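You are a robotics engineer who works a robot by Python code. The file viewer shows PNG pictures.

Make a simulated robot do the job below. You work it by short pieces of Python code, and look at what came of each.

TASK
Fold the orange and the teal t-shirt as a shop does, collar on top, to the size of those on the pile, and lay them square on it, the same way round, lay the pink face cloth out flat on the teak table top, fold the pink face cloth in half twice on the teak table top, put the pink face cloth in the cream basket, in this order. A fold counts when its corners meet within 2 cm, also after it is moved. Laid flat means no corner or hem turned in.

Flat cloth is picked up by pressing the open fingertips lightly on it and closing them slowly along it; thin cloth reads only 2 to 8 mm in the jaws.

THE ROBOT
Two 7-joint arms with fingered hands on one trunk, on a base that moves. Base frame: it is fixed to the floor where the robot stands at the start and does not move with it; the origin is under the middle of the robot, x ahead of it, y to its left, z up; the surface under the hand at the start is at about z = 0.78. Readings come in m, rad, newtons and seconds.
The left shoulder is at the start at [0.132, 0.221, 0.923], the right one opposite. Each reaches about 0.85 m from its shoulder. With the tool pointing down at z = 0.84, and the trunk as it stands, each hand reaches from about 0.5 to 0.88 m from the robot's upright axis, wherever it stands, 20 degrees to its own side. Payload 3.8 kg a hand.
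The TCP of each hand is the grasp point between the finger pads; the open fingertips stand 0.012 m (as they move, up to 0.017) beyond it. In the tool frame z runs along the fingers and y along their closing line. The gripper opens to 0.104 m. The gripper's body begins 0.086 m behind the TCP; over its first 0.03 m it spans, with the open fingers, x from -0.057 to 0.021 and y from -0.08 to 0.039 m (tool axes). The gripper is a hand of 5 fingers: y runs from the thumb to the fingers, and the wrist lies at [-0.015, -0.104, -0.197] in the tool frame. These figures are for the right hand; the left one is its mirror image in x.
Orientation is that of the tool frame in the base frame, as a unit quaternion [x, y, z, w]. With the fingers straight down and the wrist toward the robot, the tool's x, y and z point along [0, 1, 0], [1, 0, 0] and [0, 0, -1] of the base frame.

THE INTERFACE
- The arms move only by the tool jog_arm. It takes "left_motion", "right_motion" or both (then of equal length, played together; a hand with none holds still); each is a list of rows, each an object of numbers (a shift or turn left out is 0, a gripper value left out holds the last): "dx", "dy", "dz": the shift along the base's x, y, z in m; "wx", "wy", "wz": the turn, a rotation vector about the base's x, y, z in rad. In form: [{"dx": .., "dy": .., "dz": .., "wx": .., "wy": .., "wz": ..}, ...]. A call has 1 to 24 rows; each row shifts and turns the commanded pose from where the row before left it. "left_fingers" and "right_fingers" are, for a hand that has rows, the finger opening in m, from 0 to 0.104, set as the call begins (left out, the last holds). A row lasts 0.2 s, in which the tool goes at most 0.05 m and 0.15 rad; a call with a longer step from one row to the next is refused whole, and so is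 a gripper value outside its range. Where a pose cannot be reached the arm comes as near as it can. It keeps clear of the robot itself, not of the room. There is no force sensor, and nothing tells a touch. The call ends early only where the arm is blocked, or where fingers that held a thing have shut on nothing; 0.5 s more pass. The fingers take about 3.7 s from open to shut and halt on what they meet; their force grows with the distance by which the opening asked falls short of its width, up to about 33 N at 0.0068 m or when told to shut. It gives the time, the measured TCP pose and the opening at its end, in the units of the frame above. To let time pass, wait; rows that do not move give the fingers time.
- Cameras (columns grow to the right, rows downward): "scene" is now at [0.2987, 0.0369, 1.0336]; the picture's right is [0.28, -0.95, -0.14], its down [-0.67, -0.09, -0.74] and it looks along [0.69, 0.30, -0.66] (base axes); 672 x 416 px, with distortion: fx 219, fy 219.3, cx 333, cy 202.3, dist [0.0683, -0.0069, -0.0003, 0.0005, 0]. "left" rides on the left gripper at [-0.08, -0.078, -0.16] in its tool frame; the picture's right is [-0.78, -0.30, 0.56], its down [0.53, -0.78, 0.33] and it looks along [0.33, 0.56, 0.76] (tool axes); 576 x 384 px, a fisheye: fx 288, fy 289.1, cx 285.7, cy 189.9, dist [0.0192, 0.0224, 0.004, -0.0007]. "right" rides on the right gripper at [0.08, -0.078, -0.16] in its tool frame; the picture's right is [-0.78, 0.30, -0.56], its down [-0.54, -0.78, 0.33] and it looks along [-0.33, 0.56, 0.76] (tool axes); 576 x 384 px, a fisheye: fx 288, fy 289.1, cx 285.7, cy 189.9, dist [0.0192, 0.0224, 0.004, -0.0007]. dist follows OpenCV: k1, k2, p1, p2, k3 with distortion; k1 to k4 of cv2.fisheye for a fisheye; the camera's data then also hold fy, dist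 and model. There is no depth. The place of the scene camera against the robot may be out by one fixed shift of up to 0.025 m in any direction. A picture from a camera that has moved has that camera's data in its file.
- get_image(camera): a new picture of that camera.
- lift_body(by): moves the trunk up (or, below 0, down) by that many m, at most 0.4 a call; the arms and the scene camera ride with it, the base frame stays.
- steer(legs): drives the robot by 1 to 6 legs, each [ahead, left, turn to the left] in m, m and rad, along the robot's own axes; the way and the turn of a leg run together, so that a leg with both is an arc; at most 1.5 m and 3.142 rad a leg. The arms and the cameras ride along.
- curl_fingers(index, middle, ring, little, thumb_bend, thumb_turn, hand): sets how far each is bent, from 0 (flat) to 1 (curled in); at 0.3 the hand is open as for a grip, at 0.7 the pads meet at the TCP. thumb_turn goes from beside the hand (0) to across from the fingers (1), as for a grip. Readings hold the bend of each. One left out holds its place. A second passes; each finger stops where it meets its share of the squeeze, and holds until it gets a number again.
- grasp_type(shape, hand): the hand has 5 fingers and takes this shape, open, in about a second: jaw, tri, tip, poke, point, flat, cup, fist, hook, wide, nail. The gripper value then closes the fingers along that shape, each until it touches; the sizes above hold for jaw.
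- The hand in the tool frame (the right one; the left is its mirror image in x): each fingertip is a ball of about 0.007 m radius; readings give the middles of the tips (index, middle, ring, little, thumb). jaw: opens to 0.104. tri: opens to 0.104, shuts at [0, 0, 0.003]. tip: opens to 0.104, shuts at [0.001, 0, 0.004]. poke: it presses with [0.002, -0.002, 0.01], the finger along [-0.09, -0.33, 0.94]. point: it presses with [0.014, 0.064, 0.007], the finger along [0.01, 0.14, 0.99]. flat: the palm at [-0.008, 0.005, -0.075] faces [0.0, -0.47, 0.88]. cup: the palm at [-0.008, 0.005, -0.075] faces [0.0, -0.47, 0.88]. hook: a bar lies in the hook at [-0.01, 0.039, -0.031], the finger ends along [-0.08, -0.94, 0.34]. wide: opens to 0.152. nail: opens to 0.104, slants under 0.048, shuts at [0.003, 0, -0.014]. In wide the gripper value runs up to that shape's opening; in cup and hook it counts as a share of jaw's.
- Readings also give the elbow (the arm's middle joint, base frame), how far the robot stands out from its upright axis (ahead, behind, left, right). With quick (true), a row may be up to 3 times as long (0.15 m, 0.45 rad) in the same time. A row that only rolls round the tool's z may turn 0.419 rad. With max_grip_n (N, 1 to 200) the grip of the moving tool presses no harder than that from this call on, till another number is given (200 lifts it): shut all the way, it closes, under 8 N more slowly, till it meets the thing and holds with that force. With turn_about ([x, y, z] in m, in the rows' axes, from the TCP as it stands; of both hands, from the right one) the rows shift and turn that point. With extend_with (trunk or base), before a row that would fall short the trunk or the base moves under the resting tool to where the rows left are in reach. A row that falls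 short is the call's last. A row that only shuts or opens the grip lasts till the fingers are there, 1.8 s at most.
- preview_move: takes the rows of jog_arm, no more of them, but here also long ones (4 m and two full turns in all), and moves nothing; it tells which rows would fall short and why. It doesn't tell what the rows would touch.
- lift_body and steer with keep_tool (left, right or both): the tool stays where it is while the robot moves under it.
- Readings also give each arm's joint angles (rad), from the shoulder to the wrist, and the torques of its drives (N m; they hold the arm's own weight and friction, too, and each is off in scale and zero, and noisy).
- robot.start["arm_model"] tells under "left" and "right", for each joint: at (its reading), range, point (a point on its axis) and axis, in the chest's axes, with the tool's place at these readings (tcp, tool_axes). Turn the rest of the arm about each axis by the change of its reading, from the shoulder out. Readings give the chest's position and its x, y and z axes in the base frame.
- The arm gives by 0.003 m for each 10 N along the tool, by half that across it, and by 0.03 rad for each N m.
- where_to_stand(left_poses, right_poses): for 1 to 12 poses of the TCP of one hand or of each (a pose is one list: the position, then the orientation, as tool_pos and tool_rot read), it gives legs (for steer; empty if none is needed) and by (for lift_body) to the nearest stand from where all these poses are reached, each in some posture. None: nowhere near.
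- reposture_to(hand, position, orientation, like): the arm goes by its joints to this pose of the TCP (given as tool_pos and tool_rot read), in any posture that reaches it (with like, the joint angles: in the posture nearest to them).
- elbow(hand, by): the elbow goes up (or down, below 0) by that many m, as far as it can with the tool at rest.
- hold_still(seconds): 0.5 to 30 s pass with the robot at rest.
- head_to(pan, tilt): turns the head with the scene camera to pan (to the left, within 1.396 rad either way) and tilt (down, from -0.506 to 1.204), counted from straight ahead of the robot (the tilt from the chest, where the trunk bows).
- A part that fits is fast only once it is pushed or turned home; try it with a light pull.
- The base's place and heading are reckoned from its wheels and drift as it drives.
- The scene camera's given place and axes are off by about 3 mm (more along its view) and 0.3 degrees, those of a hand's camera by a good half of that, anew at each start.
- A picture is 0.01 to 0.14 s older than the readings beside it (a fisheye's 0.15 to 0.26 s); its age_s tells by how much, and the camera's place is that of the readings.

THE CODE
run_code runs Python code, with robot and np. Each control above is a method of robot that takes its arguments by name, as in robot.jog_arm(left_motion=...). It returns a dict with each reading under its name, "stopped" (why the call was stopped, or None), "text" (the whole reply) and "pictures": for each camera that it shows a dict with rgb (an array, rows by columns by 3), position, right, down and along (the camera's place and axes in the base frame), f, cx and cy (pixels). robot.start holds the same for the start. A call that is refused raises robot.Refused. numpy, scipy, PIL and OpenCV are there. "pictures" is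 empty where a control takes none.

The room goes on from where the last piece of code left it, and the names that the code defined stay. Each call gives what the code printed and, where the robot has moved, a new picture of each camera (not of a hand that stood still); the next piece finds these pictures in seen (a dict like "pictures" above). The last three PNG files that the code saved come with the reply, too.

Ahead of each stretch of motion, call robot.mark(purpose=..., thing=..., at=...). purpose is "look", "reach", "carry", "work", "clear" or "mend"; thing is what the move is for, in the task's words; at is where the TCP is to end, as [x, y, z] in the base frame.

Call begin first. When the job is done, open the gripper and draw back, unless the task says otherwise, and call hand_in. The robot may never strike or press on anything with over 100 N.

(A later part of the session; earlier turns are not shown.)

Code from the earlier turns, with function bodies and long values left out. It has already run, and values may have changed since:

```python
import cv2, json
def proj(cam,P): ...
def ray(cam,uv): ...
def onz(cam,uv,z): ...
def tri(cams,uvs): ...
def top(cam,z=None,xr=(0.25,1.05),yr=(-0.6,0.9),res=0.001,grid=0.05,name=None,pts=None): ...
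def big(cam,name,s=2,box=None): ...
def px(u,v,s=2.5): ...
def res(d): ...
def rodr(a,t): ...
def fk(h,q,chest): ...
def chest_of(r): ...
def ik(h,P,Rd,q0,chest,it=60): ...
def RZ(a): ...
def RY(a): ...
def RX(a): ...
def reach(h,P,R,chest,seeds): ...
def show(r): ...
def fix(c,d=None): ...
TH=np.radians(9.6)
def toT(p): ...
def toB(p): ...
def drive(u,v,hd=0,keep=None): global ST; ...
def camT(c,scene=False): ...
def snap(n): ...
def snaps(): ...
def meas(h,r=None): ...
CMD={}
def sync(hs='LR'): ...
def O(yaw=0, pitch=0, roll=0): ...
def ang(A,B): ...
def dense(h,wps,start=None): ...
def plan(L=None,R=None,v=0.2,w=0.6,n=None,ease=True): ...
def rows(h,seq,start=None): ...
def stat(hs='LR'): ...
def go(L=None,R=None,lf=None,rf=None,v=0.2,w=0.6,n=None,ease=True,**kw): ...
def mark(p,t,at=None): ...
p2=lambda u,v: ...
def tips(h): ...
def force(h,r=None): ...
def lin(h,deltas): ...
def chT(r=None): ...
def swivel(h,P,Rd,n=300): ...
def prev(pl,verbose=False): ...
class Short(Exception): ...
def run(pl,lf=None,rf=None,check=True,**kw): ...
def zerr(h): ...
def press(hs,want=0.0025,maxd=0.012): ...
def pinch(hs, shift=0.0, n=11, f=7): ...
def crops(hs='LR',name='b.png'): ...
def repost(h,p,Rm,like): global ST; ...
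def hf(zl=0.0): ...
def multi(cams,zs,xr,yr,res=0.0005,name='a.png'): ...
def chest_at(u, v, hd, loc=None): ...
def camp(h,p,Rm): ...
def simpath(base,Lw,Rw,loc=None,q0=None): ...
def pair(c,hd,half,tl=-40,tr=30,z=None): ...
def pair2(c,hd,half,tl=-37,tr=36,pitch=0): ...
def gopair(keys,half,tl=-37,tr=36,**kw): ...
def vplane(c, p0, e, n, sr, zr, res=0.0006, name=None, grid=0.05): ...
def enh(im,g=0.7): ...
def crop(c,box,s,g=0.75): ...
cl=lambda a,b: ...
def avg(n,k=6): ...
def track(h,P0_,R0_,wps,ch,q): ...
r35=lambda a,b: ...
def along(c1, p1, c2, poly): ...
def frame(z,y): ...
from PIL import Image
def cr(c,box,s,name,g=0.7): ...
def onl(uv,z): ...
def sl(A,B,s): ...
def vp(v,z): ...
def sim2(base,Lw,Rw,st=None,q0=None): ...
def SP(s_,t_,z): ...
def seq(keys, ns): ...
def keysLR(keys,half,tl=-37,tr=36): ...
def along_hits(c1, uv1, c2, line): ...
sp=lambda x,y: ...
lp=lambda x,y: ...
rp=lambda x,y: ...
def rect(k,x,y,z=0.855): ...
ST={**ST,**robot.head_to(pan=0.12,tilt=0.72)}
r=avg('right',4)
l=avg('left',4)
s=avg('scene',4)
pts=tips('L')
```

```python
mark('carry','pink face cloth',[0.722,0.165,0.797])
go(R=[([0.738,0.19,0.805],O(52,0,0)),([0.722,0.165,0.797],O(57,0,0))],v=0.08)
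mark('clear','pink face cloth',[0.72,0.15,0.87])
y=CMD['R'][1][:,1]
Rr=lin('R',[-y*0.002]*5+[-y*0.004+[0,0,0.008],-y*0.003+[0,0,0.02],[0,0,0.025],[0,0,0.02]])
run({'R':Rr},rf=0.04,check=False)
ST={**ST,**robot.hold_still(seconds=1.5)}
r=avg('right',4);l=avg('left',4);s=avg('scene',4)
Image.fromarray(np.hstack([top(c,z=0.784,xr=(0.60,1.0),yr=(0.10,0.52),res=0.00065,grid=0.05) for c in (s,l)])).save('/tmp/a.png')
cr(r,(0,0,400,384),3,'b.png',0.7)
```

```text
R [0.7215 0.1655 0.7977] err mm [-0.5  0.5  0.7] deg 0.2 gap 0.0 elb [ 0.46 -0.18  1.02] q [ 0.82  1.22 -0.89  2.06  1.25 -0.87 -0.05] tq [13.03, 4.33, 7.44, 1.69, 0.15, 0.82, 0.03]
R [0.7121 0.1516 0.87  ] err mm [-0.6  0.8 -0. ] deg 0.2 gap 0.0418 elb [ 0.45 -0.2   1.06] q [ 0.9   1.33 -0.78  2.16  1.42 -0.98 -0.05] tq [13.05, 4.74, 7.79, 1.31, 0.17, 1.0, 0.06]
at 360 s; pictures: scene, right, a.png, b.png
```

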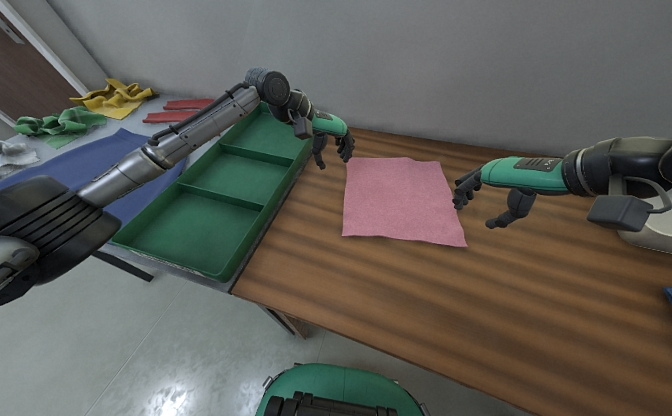

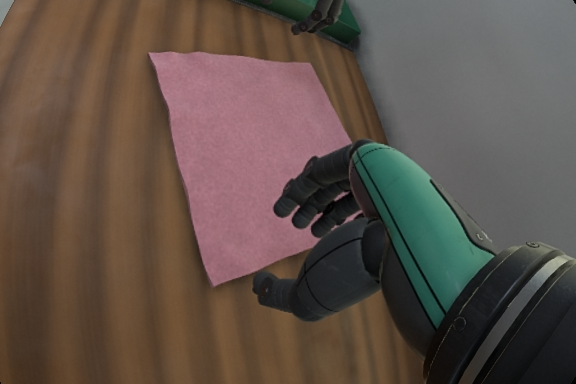

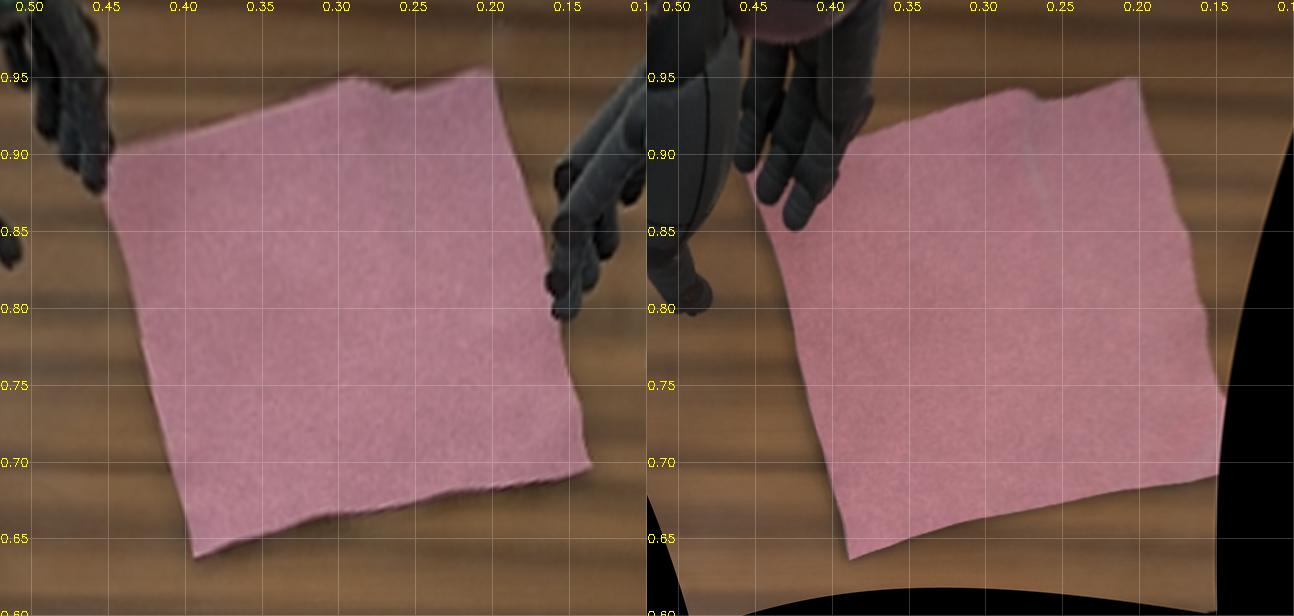

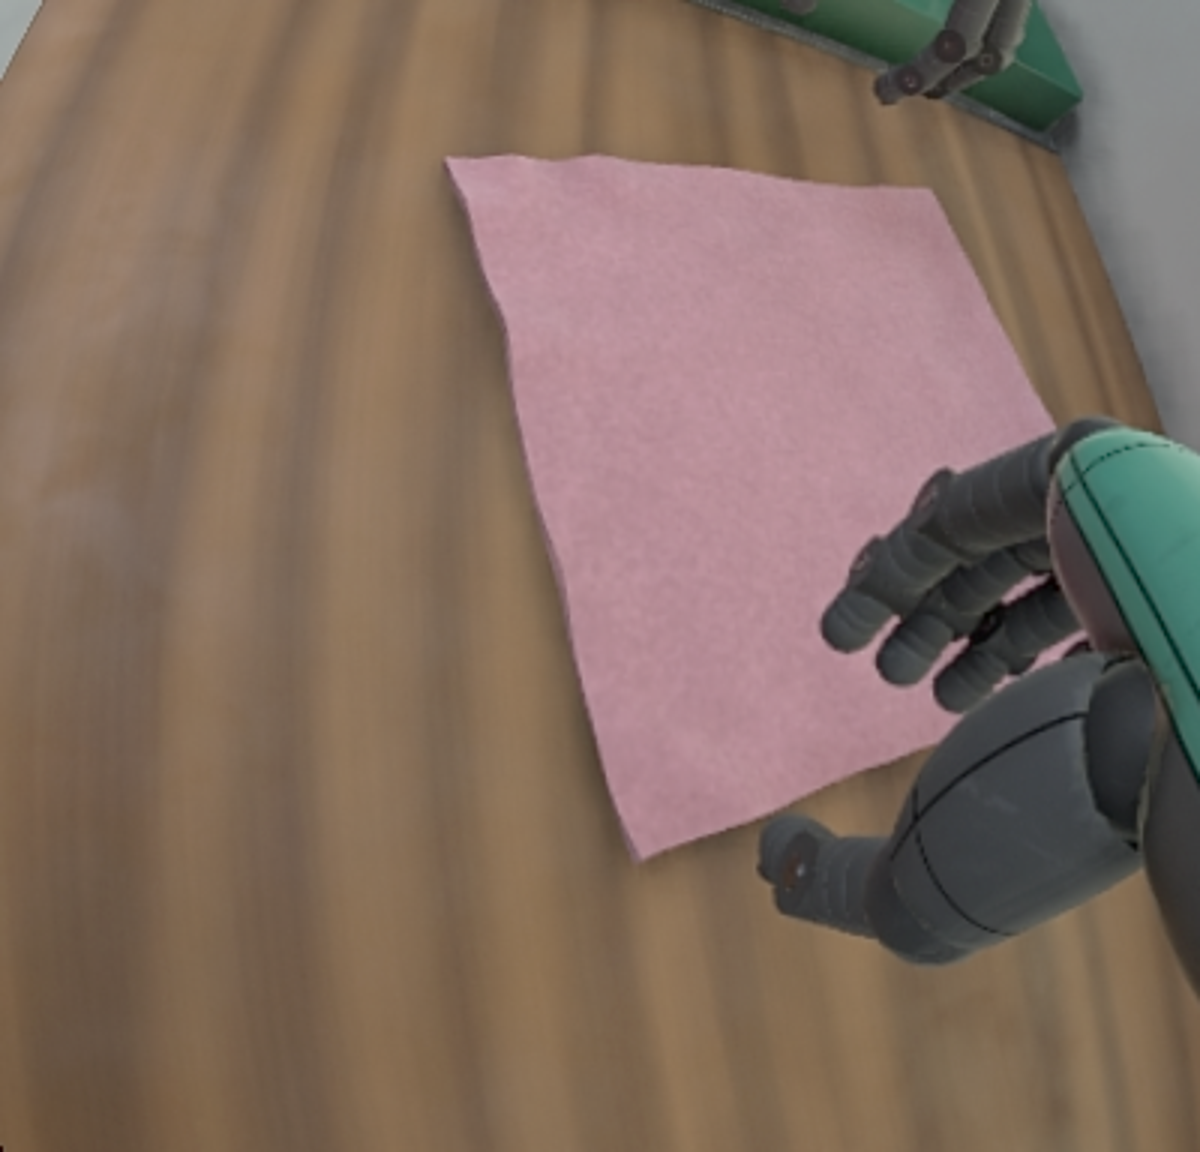

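```python
mark('reach','pink face cloth',[0.877,0.430,0.79])
go([([0.845,0.445,0.86],O(-18,0,0)),([0.877,0.430,0.835],O(5,-3,0))],[([0.84,0.19,0.87],O(38,0,0)),([0.922,0.215,0.835],O(24,-3,0))],lf=0.04,rf=0.04,v=0.18,w=0.7)
r=avg('right',5);l=avg('left',5)
pts=np.vstack([tips('L'),tips('R')])
Image.fromarray(np.hstack([top(l,z=0.784,xr=(0.82,0.94),yr=(0.37,0.49),res=0.0002,grid=0.01,pts=pts),top(r,z=0.784,xr=(0.865,0.985),yr=(0.16,0.28),res=0.0002,grid=0.01,pts=pts)])).save('/tmp/a.png')
print(pts.round(4))
```

```text
L [0.8767 0.4302 0.8351] err mm [-0.3  0.2  0.1] deg 0.2 gap 0.0403 elb [0.49 0.59 1.01] q [ 1.35  0.22 -1.12  1.12  0.7  -1.23  0.69] tq [16.78, -0.46, 5.84, 3.41, -0.44, 0.6, -0.04]
R [0.9214 0.216  0.8351] err mm [-0.6  1.   0.1] deg 0.2 gap 0.0418 elb [ 0.58 -0.03  1.  ] q [ 1.24  0.59 -0.95  1.28  0.89 -1.16  0.32] tq [22.85, 0.88, 6.57, 2.54, -0.19, 0.89, 0.02]
[[0.9042 0.4265 0.829 ]
 [0.9024 0.443  0.8299]
 [0.9014 0.4597 0.8335]
 [0.903  0.4758 0.8449]
 [0.8487 0.428  0.8341]
 [0.9434 0.232  0.8289]
 [0.95   0.216  0.83  ]
 [0.9568 0.2017 0.8332]
 [0.9669 0.19   0.8464]
 [0.895  0.2044 0.8337]]
at 362 s; pictures: scene, right, left, a.png
```

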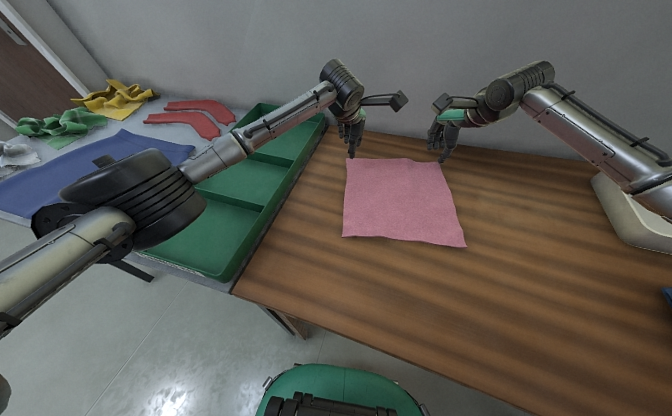

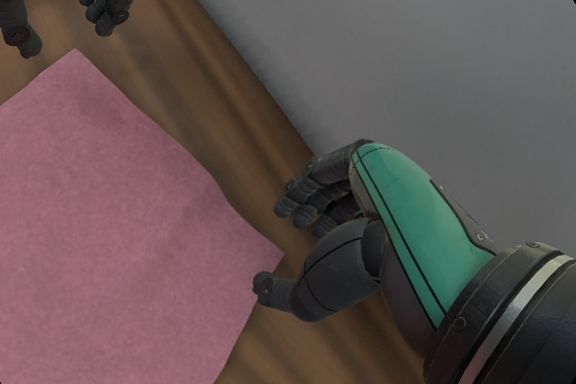

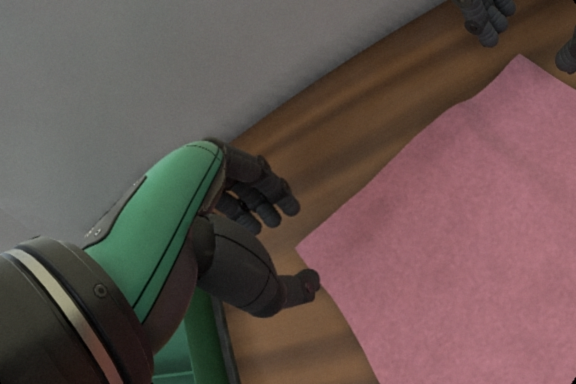

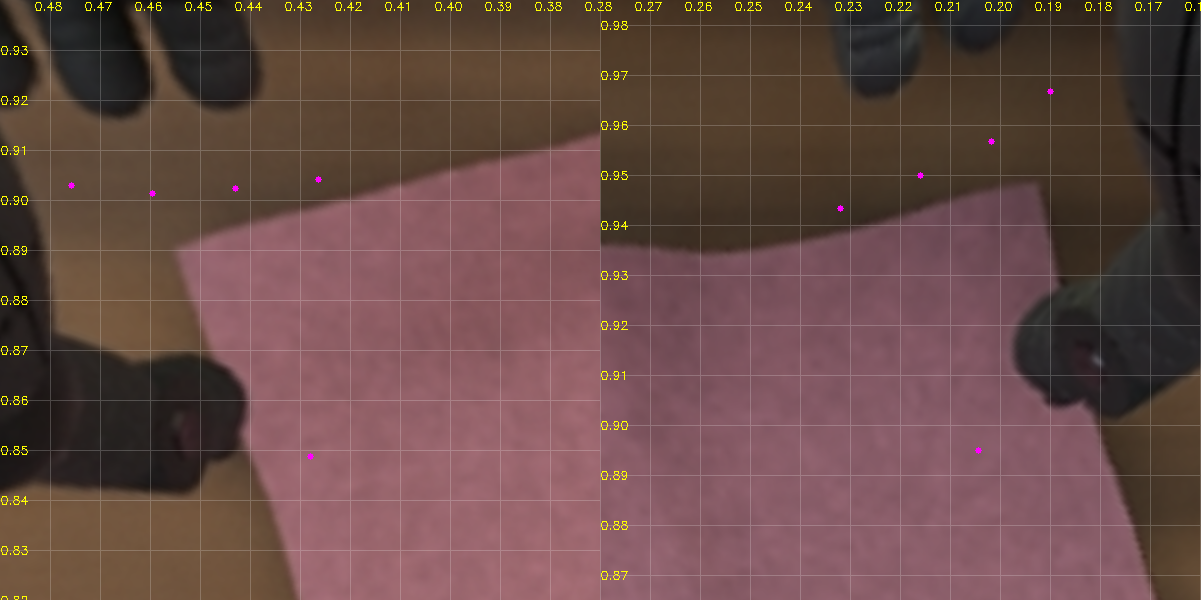

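```python
RL,RR_=O(5,0,0),O(24,0,0)
pL=[0.8785,0.4235];pR_=[0.9235,0.2105]
go([(pL+[0.805],RL),(pL+[0.7875],RL)],[(pR_+[0.805],RR_),(pR_+[0.7875],RR_)],v=0.07)
press('LR',want=0.003,maxd=0.005)
pinch('LR',shift=-0.012,n=13,f=7)
r=avg('right',4); l=avg('left',4)
cr(l,(240,150,420,330),5,'a.png',0.7);cr(r,(160,150,340,330),5,'b.png',0.7)
```

```text
L [0.8785 0.4238 0.7906] err mm [-0.   0.3  3.1] deg 0.1 gap 0.0407 elb [0.48 0.59 0.99] q [ 1.29  0.22 -1.18  1.1   0.62 -1.11  0.76] tq [14.09, -1.36, 4.47, 2.21, -0.16, 0.18, -0.07]
R [0.9221 0.212  0.7914] err mm [-1.4  1.5  3.9] deg 0.2 gap 0.0407 elb [ 0.57 -0.04  0.98] q [ 1.16  0.62 -0.98  1.28  0.86 -1.02  0.34] tq [18.46, 1.09, 4.62, 2.42, -0.03, 0.41, 0.01]
L [0.8785 0.4238 0.7906] err mm [-0.   0.3  3.1] deg 0.1 gap 0.0407 elb [0.48 0.59 0.99] q [ 1.29  0.22 -1.18  1.1   0.62 -1.11  0.76] tq [14.09, -1.36, 4.47, 2.21, -0.16, 0.18, -0.07]
R [0.9221 0.212  0.7914] err mm [-1.4  1.5  3.9] deg 0.2 gap 0.0407 elb [ 0.57 -0.04  0.98] q [ 1.16  0.62 -0.98  1.28  0.86 -1.02  0.34] tq [18.46, 1.09, 4.62, 2.42, -0.03, 0.41, 0.01]
L [0.8671 0.422  0.7917] err mm [ 0.6 -0.5  4.2] deg 0.2 gap 0.0 elb [0.48 0.6  0.99] q [ 1.28  0.26 -1.18  1.19  0.61 -1.14  0.79] tq [12.51, -0.33, 3.93, 2.16, -0.05, -0.16, -0.08]
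R [0.9123 0.2076 0.7902] err mm [-0.2  1.9  2.7] deg 0.2 gap 0.0128 elb [ 0.56 -0.05  0.98] q [ 1.14  0.65 -0.97  1.34  0.85 -1.02  0.37] tq [18.45, 2.3, 5.63, 1.79, -0.22, 0.26, -0.02]
L [[-0.0063, 0.0022, 0.0044], [0.0108, 0.0028, 0.0038], [0.0265, 0.0002, 0.0002], [0.0428, 0.0023, -0.0114], [-0.0006, -0.0124, 0.0032]]
R [[0.0061, 0.0111, 0.0044], [-0.0113, 0.0125, 0.0029], [-0.0265, 0.0067, 0.0007], [-0.0428, 0.0087, -0.0136], [0.0015, -0.0074, 0.0009]]
at 367 s; pictures: scene, right, left, a.png, b.png
```

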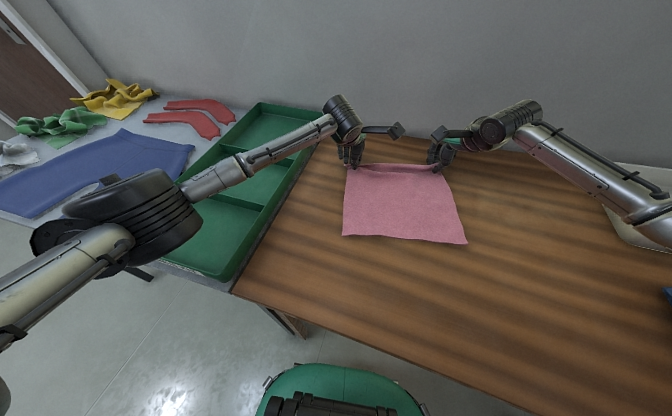

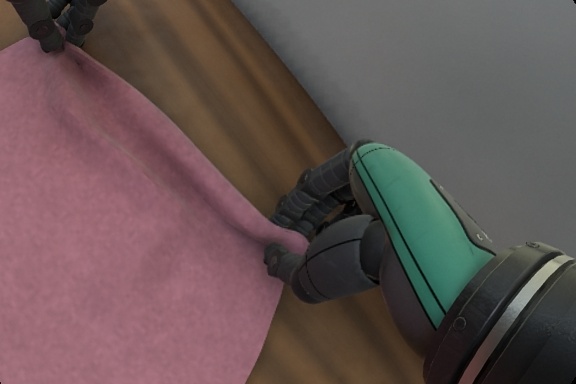

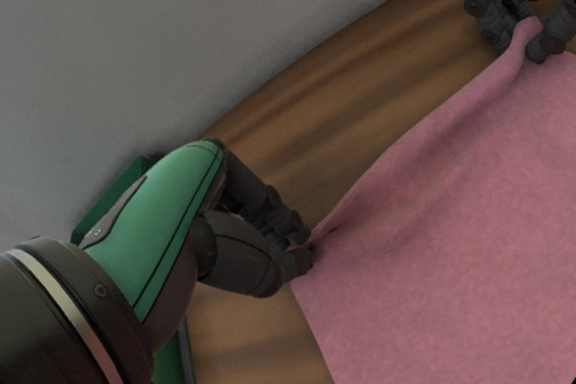

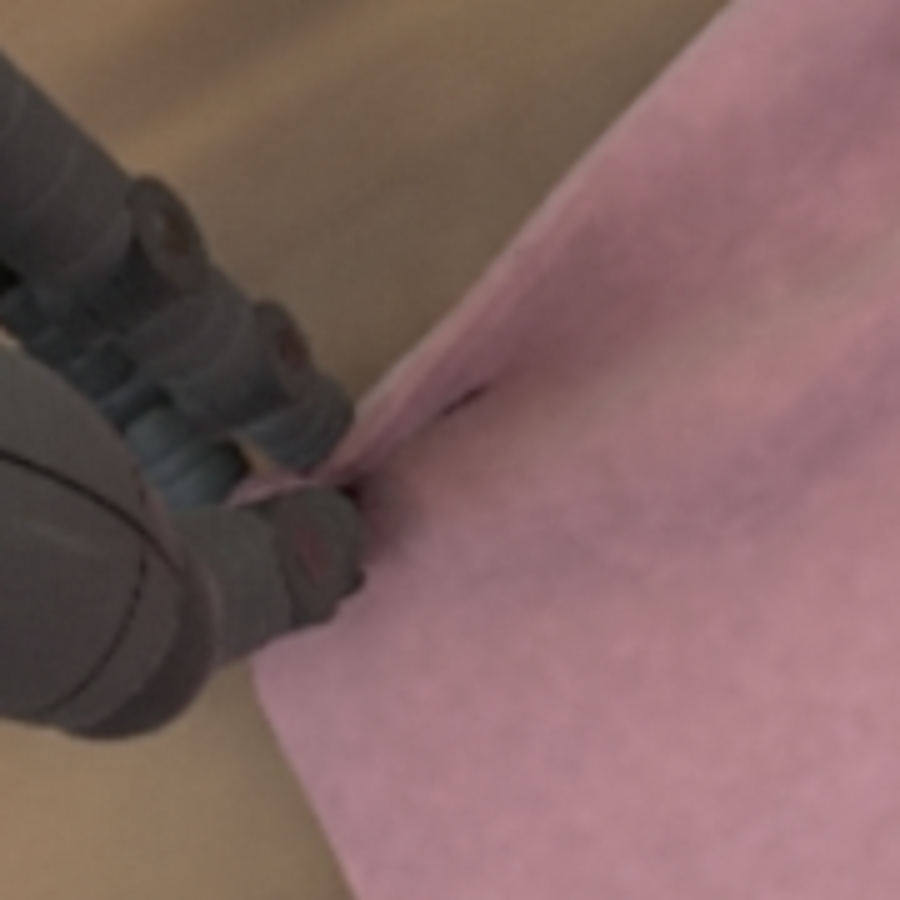

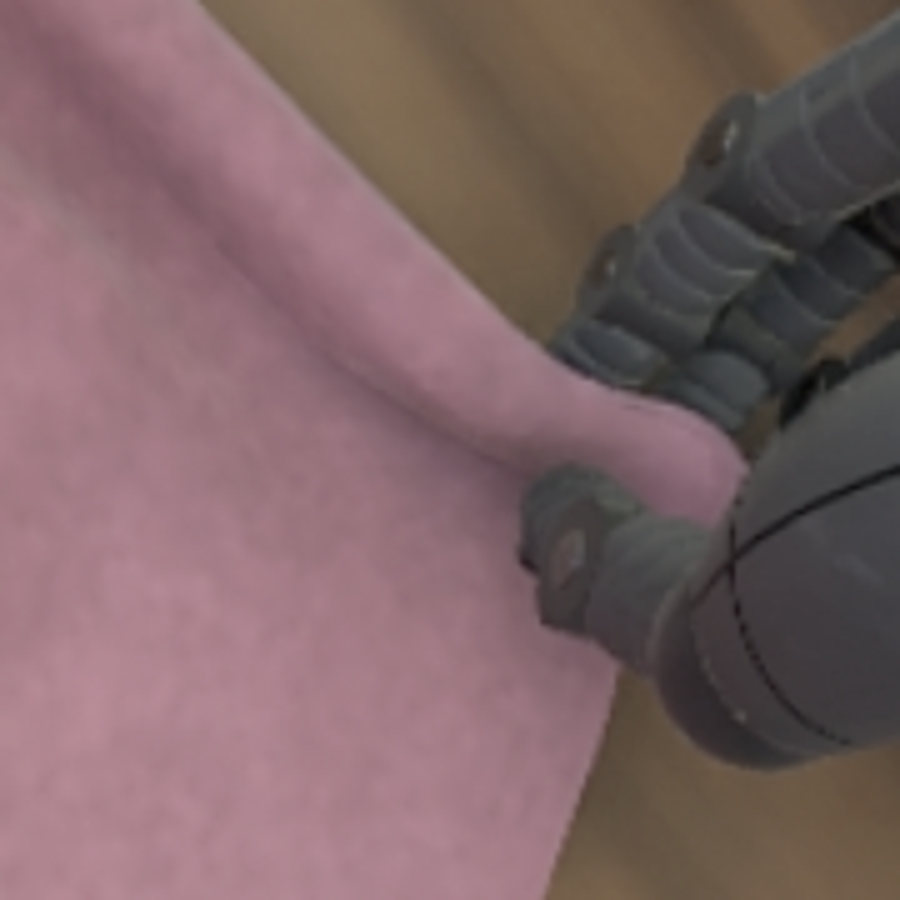

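```python
C=np.array([0.7935,0.294]);HD=14.5;N=C
mark('work','pink face cloth',list(SP(-0.07,0.1055,0.80)))
run({h:lin(h,[[0,0,0.002],[0,0,0.0015],[0,0,0.001],[0,0,0.001],[0,0,0.002]]) for h in 'LR'},check=False)
print(ST['left_fingertips'],ST['right_fingertips'])
bl,br=0.1055,-0.1133
Lw=[(SP(0.070,bl,0.836),O(5,0,0)),(SP(0.005,bl,0.872),O(5,3,0)),(SP(-0.042,bl,0.845),O(5,7,0)),(SP(-0.066,bl,0.812),O(5,10,0))]
Rw=[(SP(0.061,br,0.836),O(24,0,0)),(SP(-0.004,br,0.872),O(24,3,0)),(SP(-0.05,br,0.845),O(24,7,0)),(SP(-0.074,br,0.812),O(24,10,0))]
go(Lw,Rw,v=0.1)
r=avg('right',4);l=avg('left',4);s=avg('scene',4)
pts=[CMD['L'][0],CMD['R'][0]]
Image.fromarray(np.hstack([top(c,z=0.784,xr=(0.58,0.90),yr=(0.10,0.48),res=0.00085,grid=0.05,pts=pts) for c in (s,l,r)])).save('/tmp/a.png')
cr(l,(200,0,576,384),3,'b.png',0.7)
print(ST['left_fingertips'],ST['right_fingertips'])
```

```text
L [0.8664 0.4228 0.7951] err mm [-0.1  0.4  0.1] deg 0.2 gap 0.0 elb [0.48 0.6  0.99] q [ 1.28  0.27 -1.17  1.2   0.61 -1.15  0.79] tq [16.52, -0.01, 6.15, 2.46, -0.67, 0.15, -0.12]
R [0.912  0.2068 0.7952] err mm [-0.6  1.2  0.2] deg 0.3 gap 0.0088 elb [ 0.56 -0.05  0.98] q [ 1.14  0.66 -0.97  1.35  0.85 -1.04  0.37] tq [22.59, 2.55, 7.07, 2.62, -0.49, 0.62, -0.03]
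[[-0.0066, 0.0032, 0.0038], [0.0108, 0.0028, 0.0038], [0.0265, 0.0002, 0.0002], [0.0428, 0.0023, -0.0114], [-0.0006, -0.0124, 0.0032]] [[0.0057, 0.0096, 0.0044], [-0.0105, 0.0113, 0.0027], [-0.0272, 0.0056, 0.0011], [-0.0426, 0.0084, -0.0142], [0.0004, -0.0098, 0.0014]]
L [0.703  0.3802 0.8124] err mm [-0.1  0.6  0.4] deg 0.3 gap 0.0 elb [0.41 0.67 0.96] q [ 1.08  0.58 -1.28  2.06  0.26 -1.44  1.23] tq [11.79, -0.14, 6.44, 2.99, -0.78, 0.05, -0.08]
R [0.7493 0.1671 0.8118] err mm [-1.   1.3 -0.2] deg 0.3 gap 0.0092 elb [ 0.46 -0.18  1.02] q [ 0.76  1.22 -0.9   2.22  0.54 -0.93  0.91] tq [13.12, 4.51, 6.95, 1.87, -0.6, 0.54, -0.01]
[[-0.0066, 0.0032, 0.0038], [0.0108, 0.0028, 0.0038], [0.0265, 0.0002, 0.0002], [0.0428, 0.0023, -0.0114], [-0.001, -0.0117, 0.0029]] [[0.0057, 0.0096, 0.0044], [-0.0105, 0.0113, 0.0027], [-0.0273, 0.0062, 0.0], [-0.0437, 0.0066, -0.0126], [0.0004, -0.0098, 0.0014]]
at 371 s; pictures: scene, right, left, a.png, b.png
```

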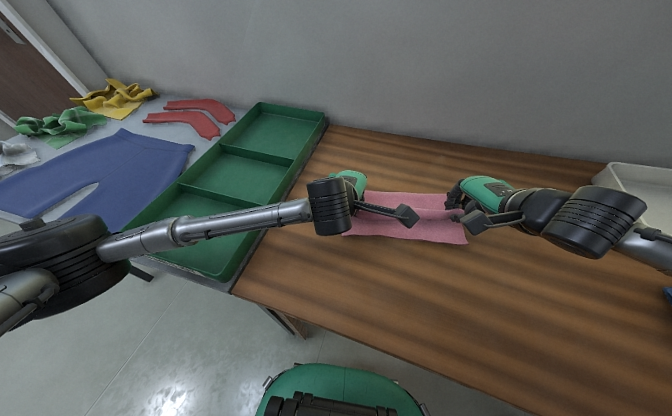

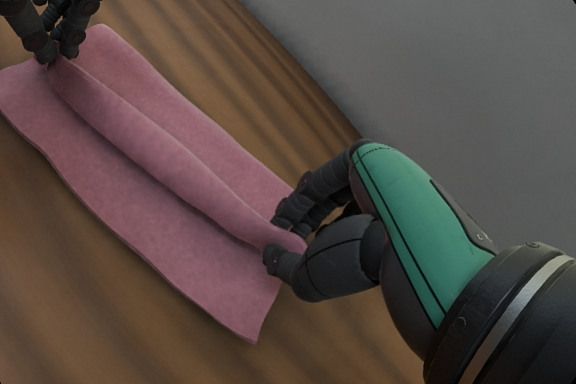

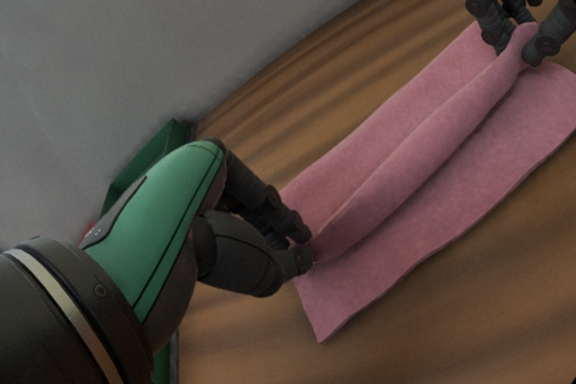

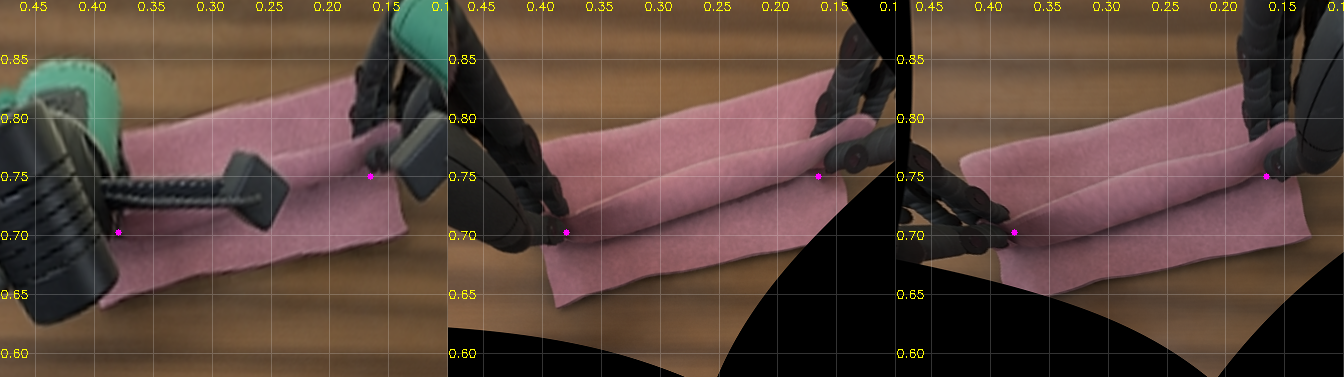

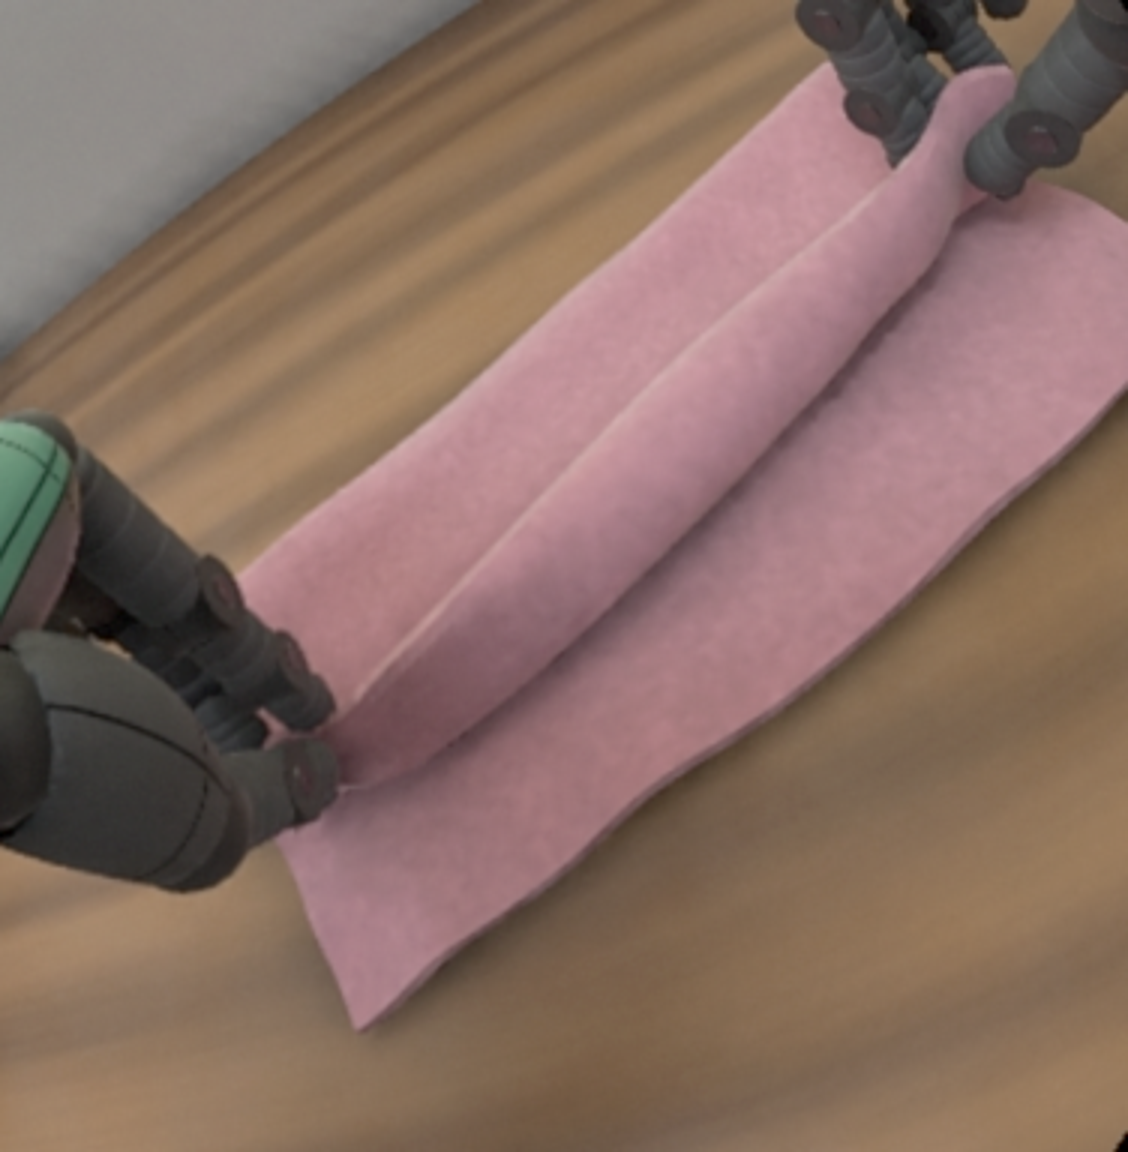

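```python
def ctop(cam,z,ar,br,res=0.0005,grid=0.01,pts=None):
    a=np.array([np.cos(np.radians(HD)),np.sin(np.radians(HD))]);b=np.array([-a[1],a[0]])
    A,B_=np.meshgrid(np.arange(ar[1],ar[0],-res),np.arange(br[1],br[0],-res),indexing='ij')
    P=np.concatenate([N+A[...,None]*a+B_[...,None]*b,np.full(A.shape+(1,),z)],-1)
    uv=proj(cam,P).astype(np.float32);im=np.ascontiguousarray(cv2.remap(cam['rgb'],uv[...,0],uv[...,1],cv2.INTER_CUBIC));ov=im.copy()
    for x in np.arange(np.ceil(ar[0]/grid)*grid,ar[1],grid): k=int(round((ar[1]-x)/res));cv2.line(ov,(0,k),(im.shape[1],k),(255,255,255),1)
    for x in np.arange(np.ceil(br[0]/grid)*grid,br[1],grid): k=int(round((br[1]-x)/res));cv2.line(ov,(k,0),(k,im.shape[0]),(255,255,255),1)
    im=cv2.addWeighted(im,0.82,ov,0.18,0);g2=max(grid,0.02)
    for x in np.arange(np.ceil(ar[0]/g2)*g2,ar[1],g2): cv2.putText(im,'%.2f'%x,(0,int(round((ar[1]-x)/res))+4),0,0.35,(255,255,0),1)
    for x in np.arange(np.ceil(br[0]/g2)*g2,br[1],g2): cv2.putText(im,'%d'%round(x*100),(int(round((br[1]-x)/res))-8,10),0,0.35,(255,255,0),1)
    for p in (pts if pts is not None else []):
        d=np.array(p[:2])-N;cv2.circle(im,(int(round((br[1]-d@b)/res)),int(round((ar[1]-d@a)/res))),3,(255,0,255),-1)
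    return im
def toC(p):
    a=np.array([np.cos(np.radians(HD)),np.sin(np.radians(HD))]);b=np.array([-a[1],a[0]]);d=np.array(p[:2])-N;return np.round([d@a,d@b],4)
Image.fromarray(np.vstack([np.hstack([ctop(c,z,(-0.15,0.04),(-0.15,0.15),0.00065,0.02,pts) for c in (s,l,r)]) for z in (0.783,0.795,0.805)])).save('/tmp/a.png')
print([ (toC(c['position']),c['position'][2]) for c in (s,l,r)])
```

```text
[(array([-0.3726,  0.1275]), np.float64(1.2194)), (array([-0.1826,  0.0438]), np.float64(0.9566)), (array([-0.1904, -0.0494]), np.float64(0.9558))]
at 371 s; pictures: a.png
```

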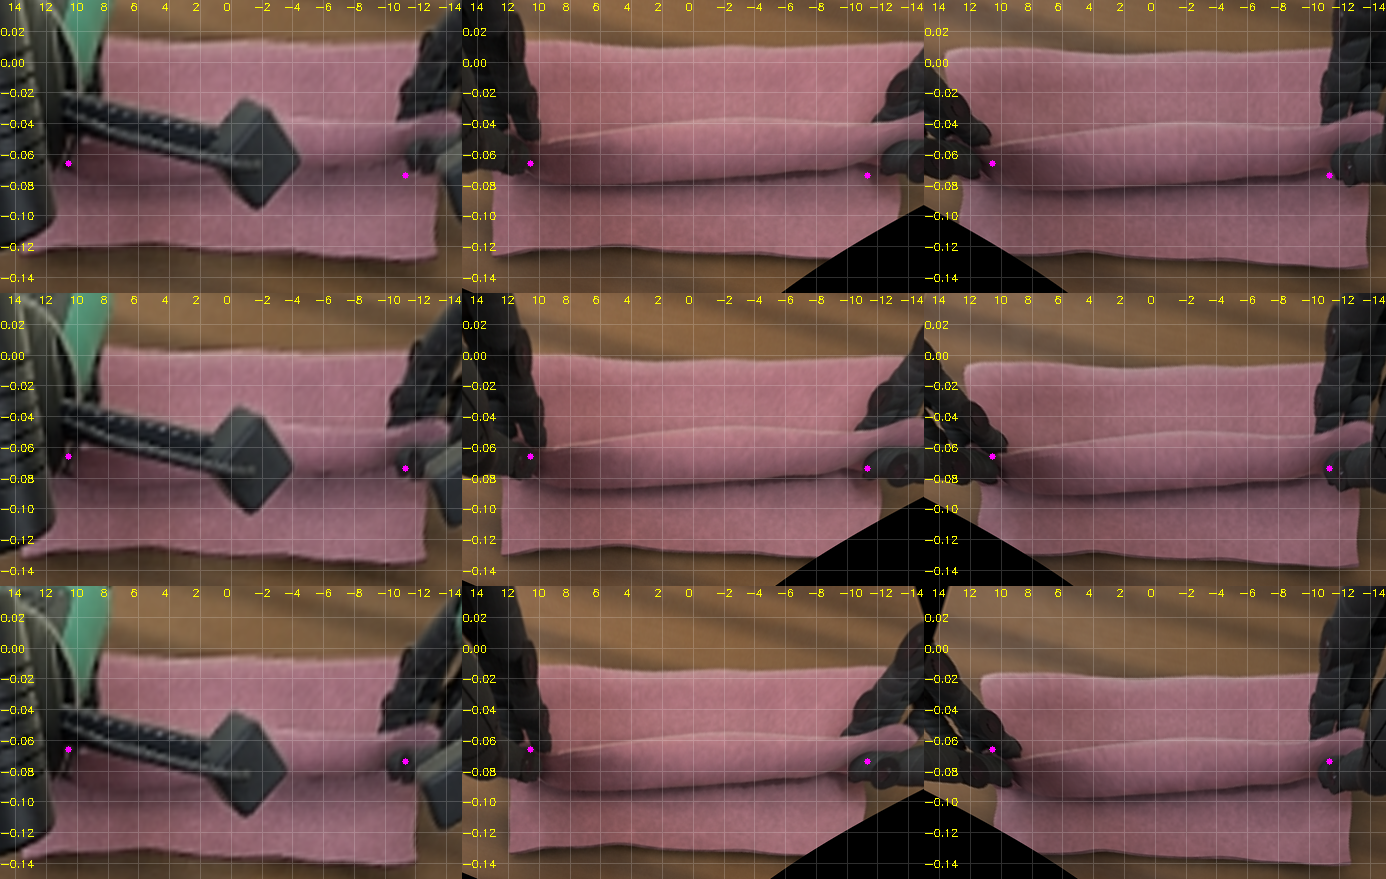

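```python
mark('clear','pink face cloth',list(SP(-0.12,bl,0.86)))
K={'L':[(SP(-0.067,bl,0.807),O(5,10,0)),(SP(-0.075,bl,0.807),O(5,8,0)),(SP(-0.115,bl,0.805),O(5,2,0)),(SP(-0.115,bl,0.865),O(3,-3,0))],
   'R':[(SP(-0.076,br,0.807),O(24,10,0)),(SP(-0.084,br,0.807),O(24,8,0)),(SP(-0.124,br,0.805),O(24,2,0)),(SP(-0.124,br,0.865),O(26,-3,0))]}
run(seq(K,[2,3,5,3]),lf=0.04,rf=0.04)
r=avg('right',4);l=avg('left',4);s=avg('scene',4)
Image.fromarray(np.hstack([ctop(c,0.786,(-0.17,0.04),(-0.16,0.16),0.0007,0.02) for c in (s,l,r)])).save('/tmp/a.png')
cr(l,(200,0,576,384),3,'b.png',0.7);cr(r,(0,0,376,384),3,'c.png',0.7)
```

```text
L [0.6553 0.3676 0.865 ] err mm [-0.5  0.2  0. ] deg 0.3 gap 0.04 elb [0.43 0.66 0.97] q [ 1.15  0.54 -1.15  2.14  0.6  -1.69  1.15] tq [11.89, 0.13, 6.56, 2.42, -0.59, 0.24, -0.03]
R [0.7012 0.1547 0.8653] err mm [-0.6  1.5  0.3] deg 0.1 gap 0.0376 elb [ 0.46 -0.19  1.04] q [ 0.89  1.27 -0.81  2.32  0.96 -1.22  0.75] tq [11.9, 3.6, 6.84, 1.17, -0.46, 0.71, 0.06]
at 374 s; pictures: scene, right, left, a.png, b.png, c.png
```

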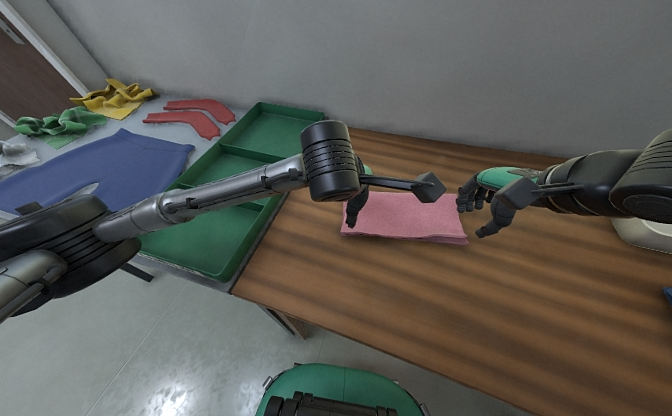

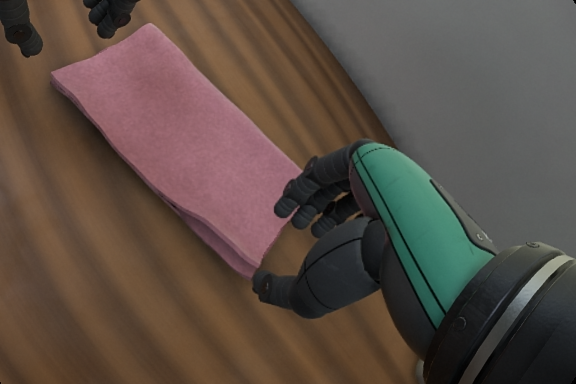

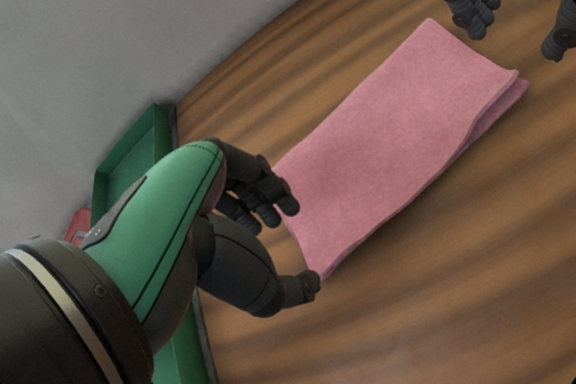

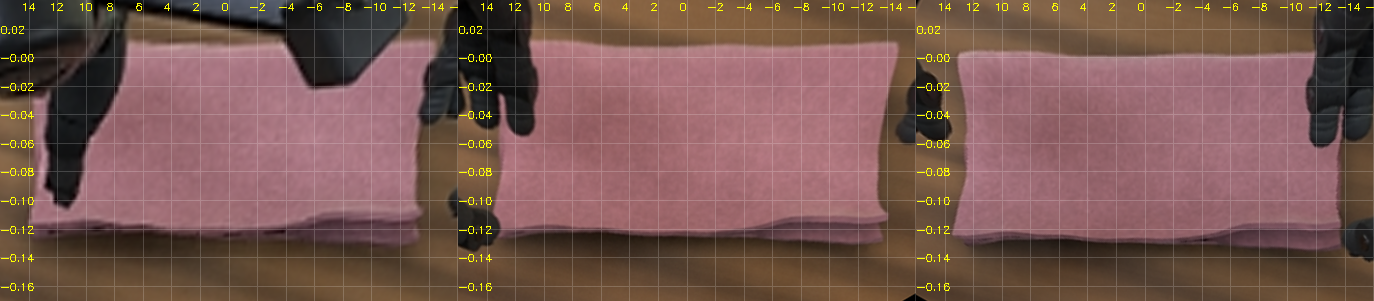

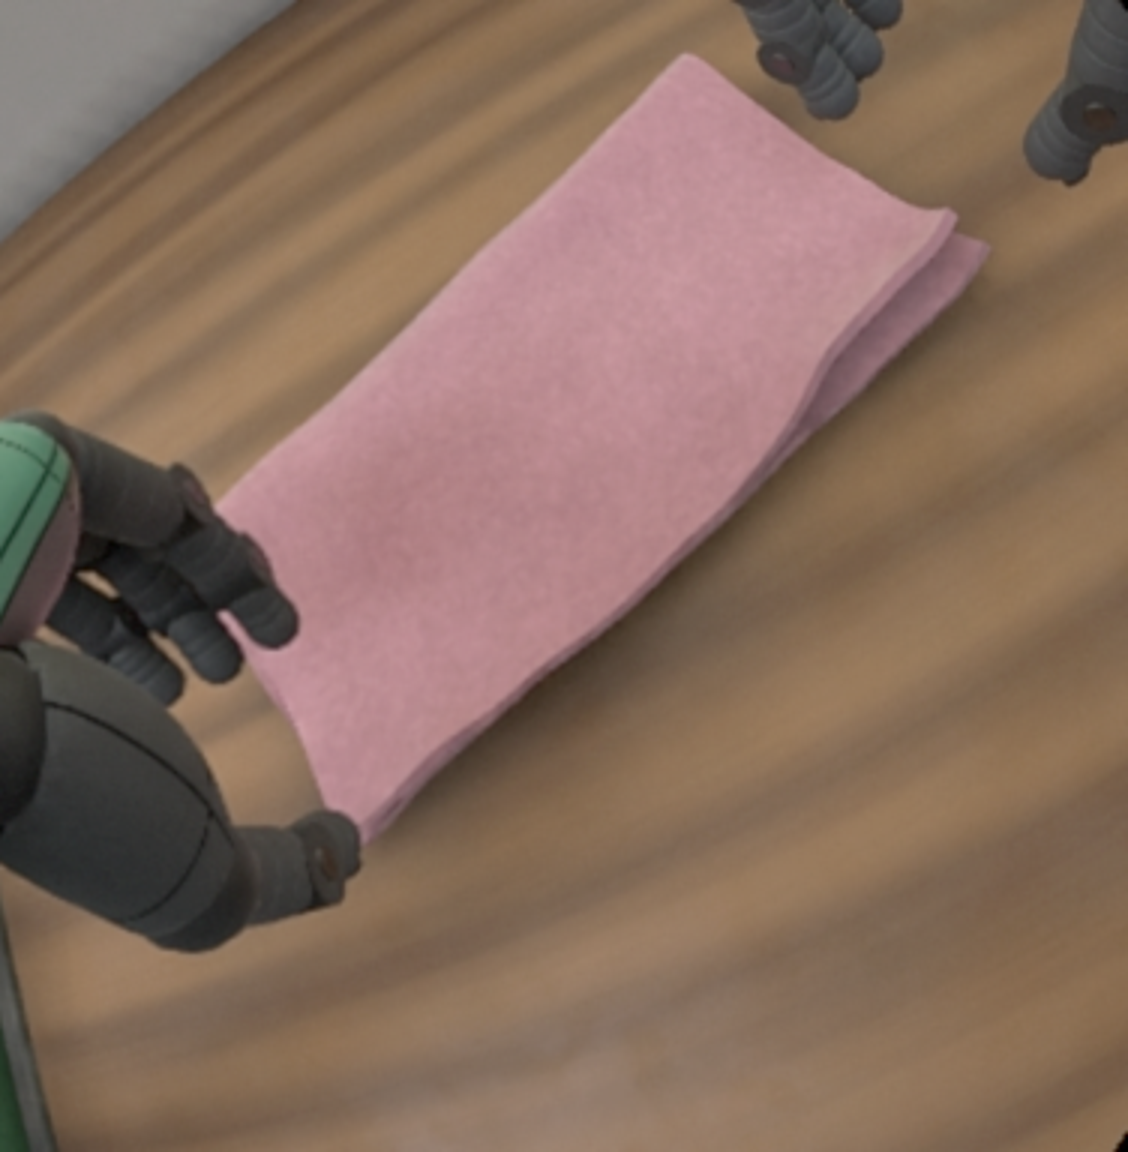

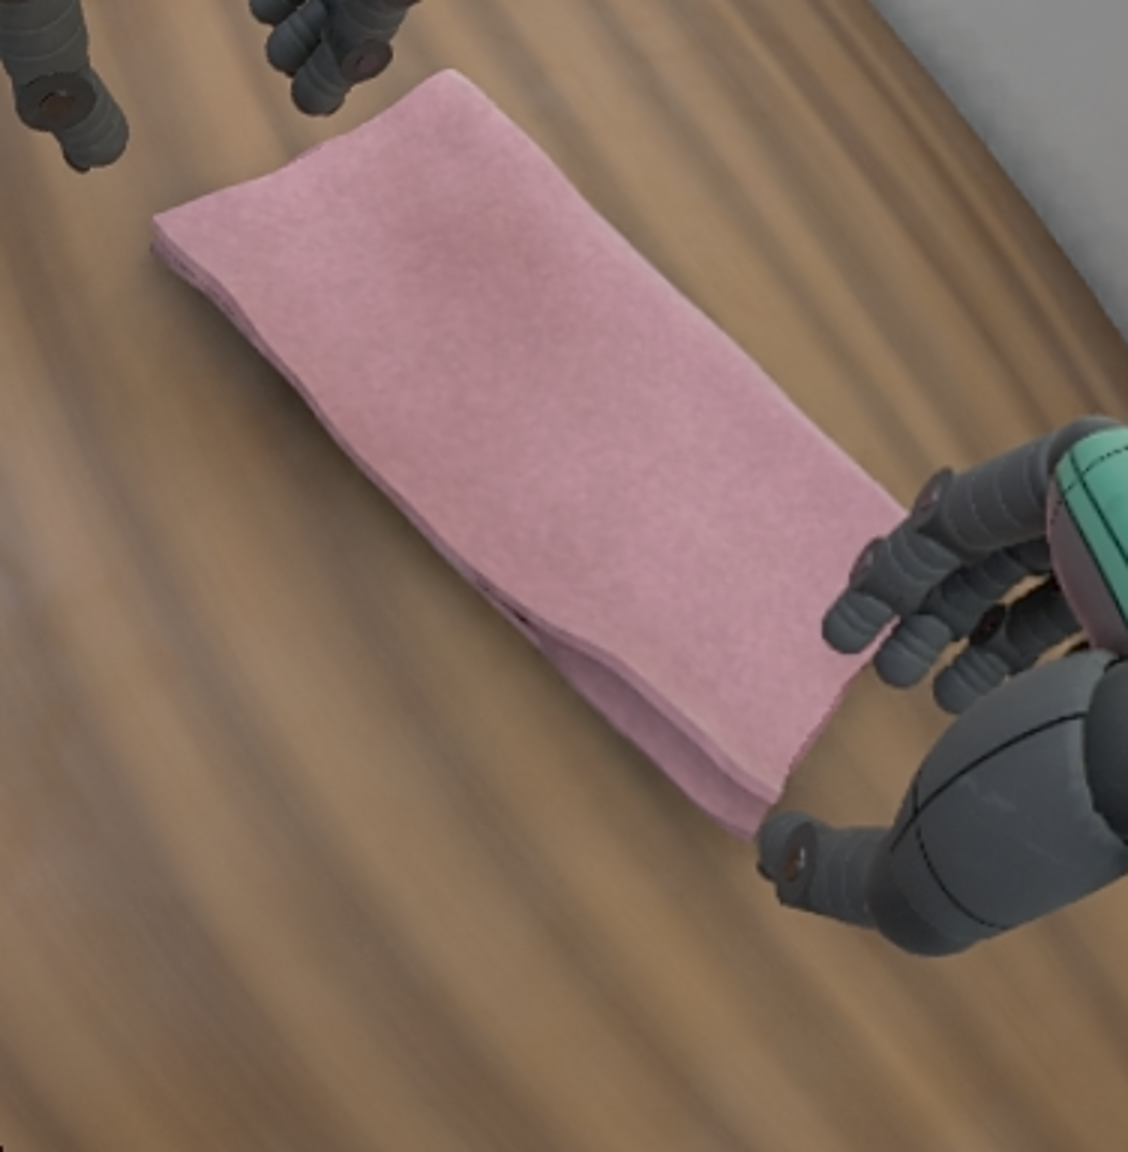

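```python
stat()
print(toT([*ST['robot x, y, heading'][:2],0]),np.degrees(ST['robot x, y, heading'][2]-TH))
cs=avg('scene');cl=avg('left');cr_=avg('right')
Image.fromarray(cs['rgb']).resize((1344,832),Image.BICUBIC).save('/tmp/a.png')
ims=[ctop(c,0.784,(-0.2,0.08),(-0.2,0.2),0.0008) for c in (cs,cl,cr_)]
Image.fromarray(np.vstack(ims)).save('/tmp/b.png')
```

```text
L [0.6553 0.3676 0.865 ] err mm [-0.5  0.2  0. ] deg 0.3 gap 0.04 elb [0.43 0.66 0.97] q [ 1.15  0.54 -1.15  2.14  0.6  -1.69  1.15] tq [11.89, 0.13, 6.56, 2.42, -0.59, 0.24, -0.03]
R [0.7012 0.1547 0.8653] err mm [-0.6  1.5  0.3] deg 0.1 gap 0.0376 elb [ 0.46 -0.19  1.04] q [ 0.89  1.27 -0.81  2.32  0.96 -1.22  0.75] tq [11.9, 3.6, 6.84, 1.17, -0.46, 0.71, 0.06]
[0.21802329 0.26545799 0.        ] 11.943213096918955
at 374 s; pictures: a.png, b.png
```

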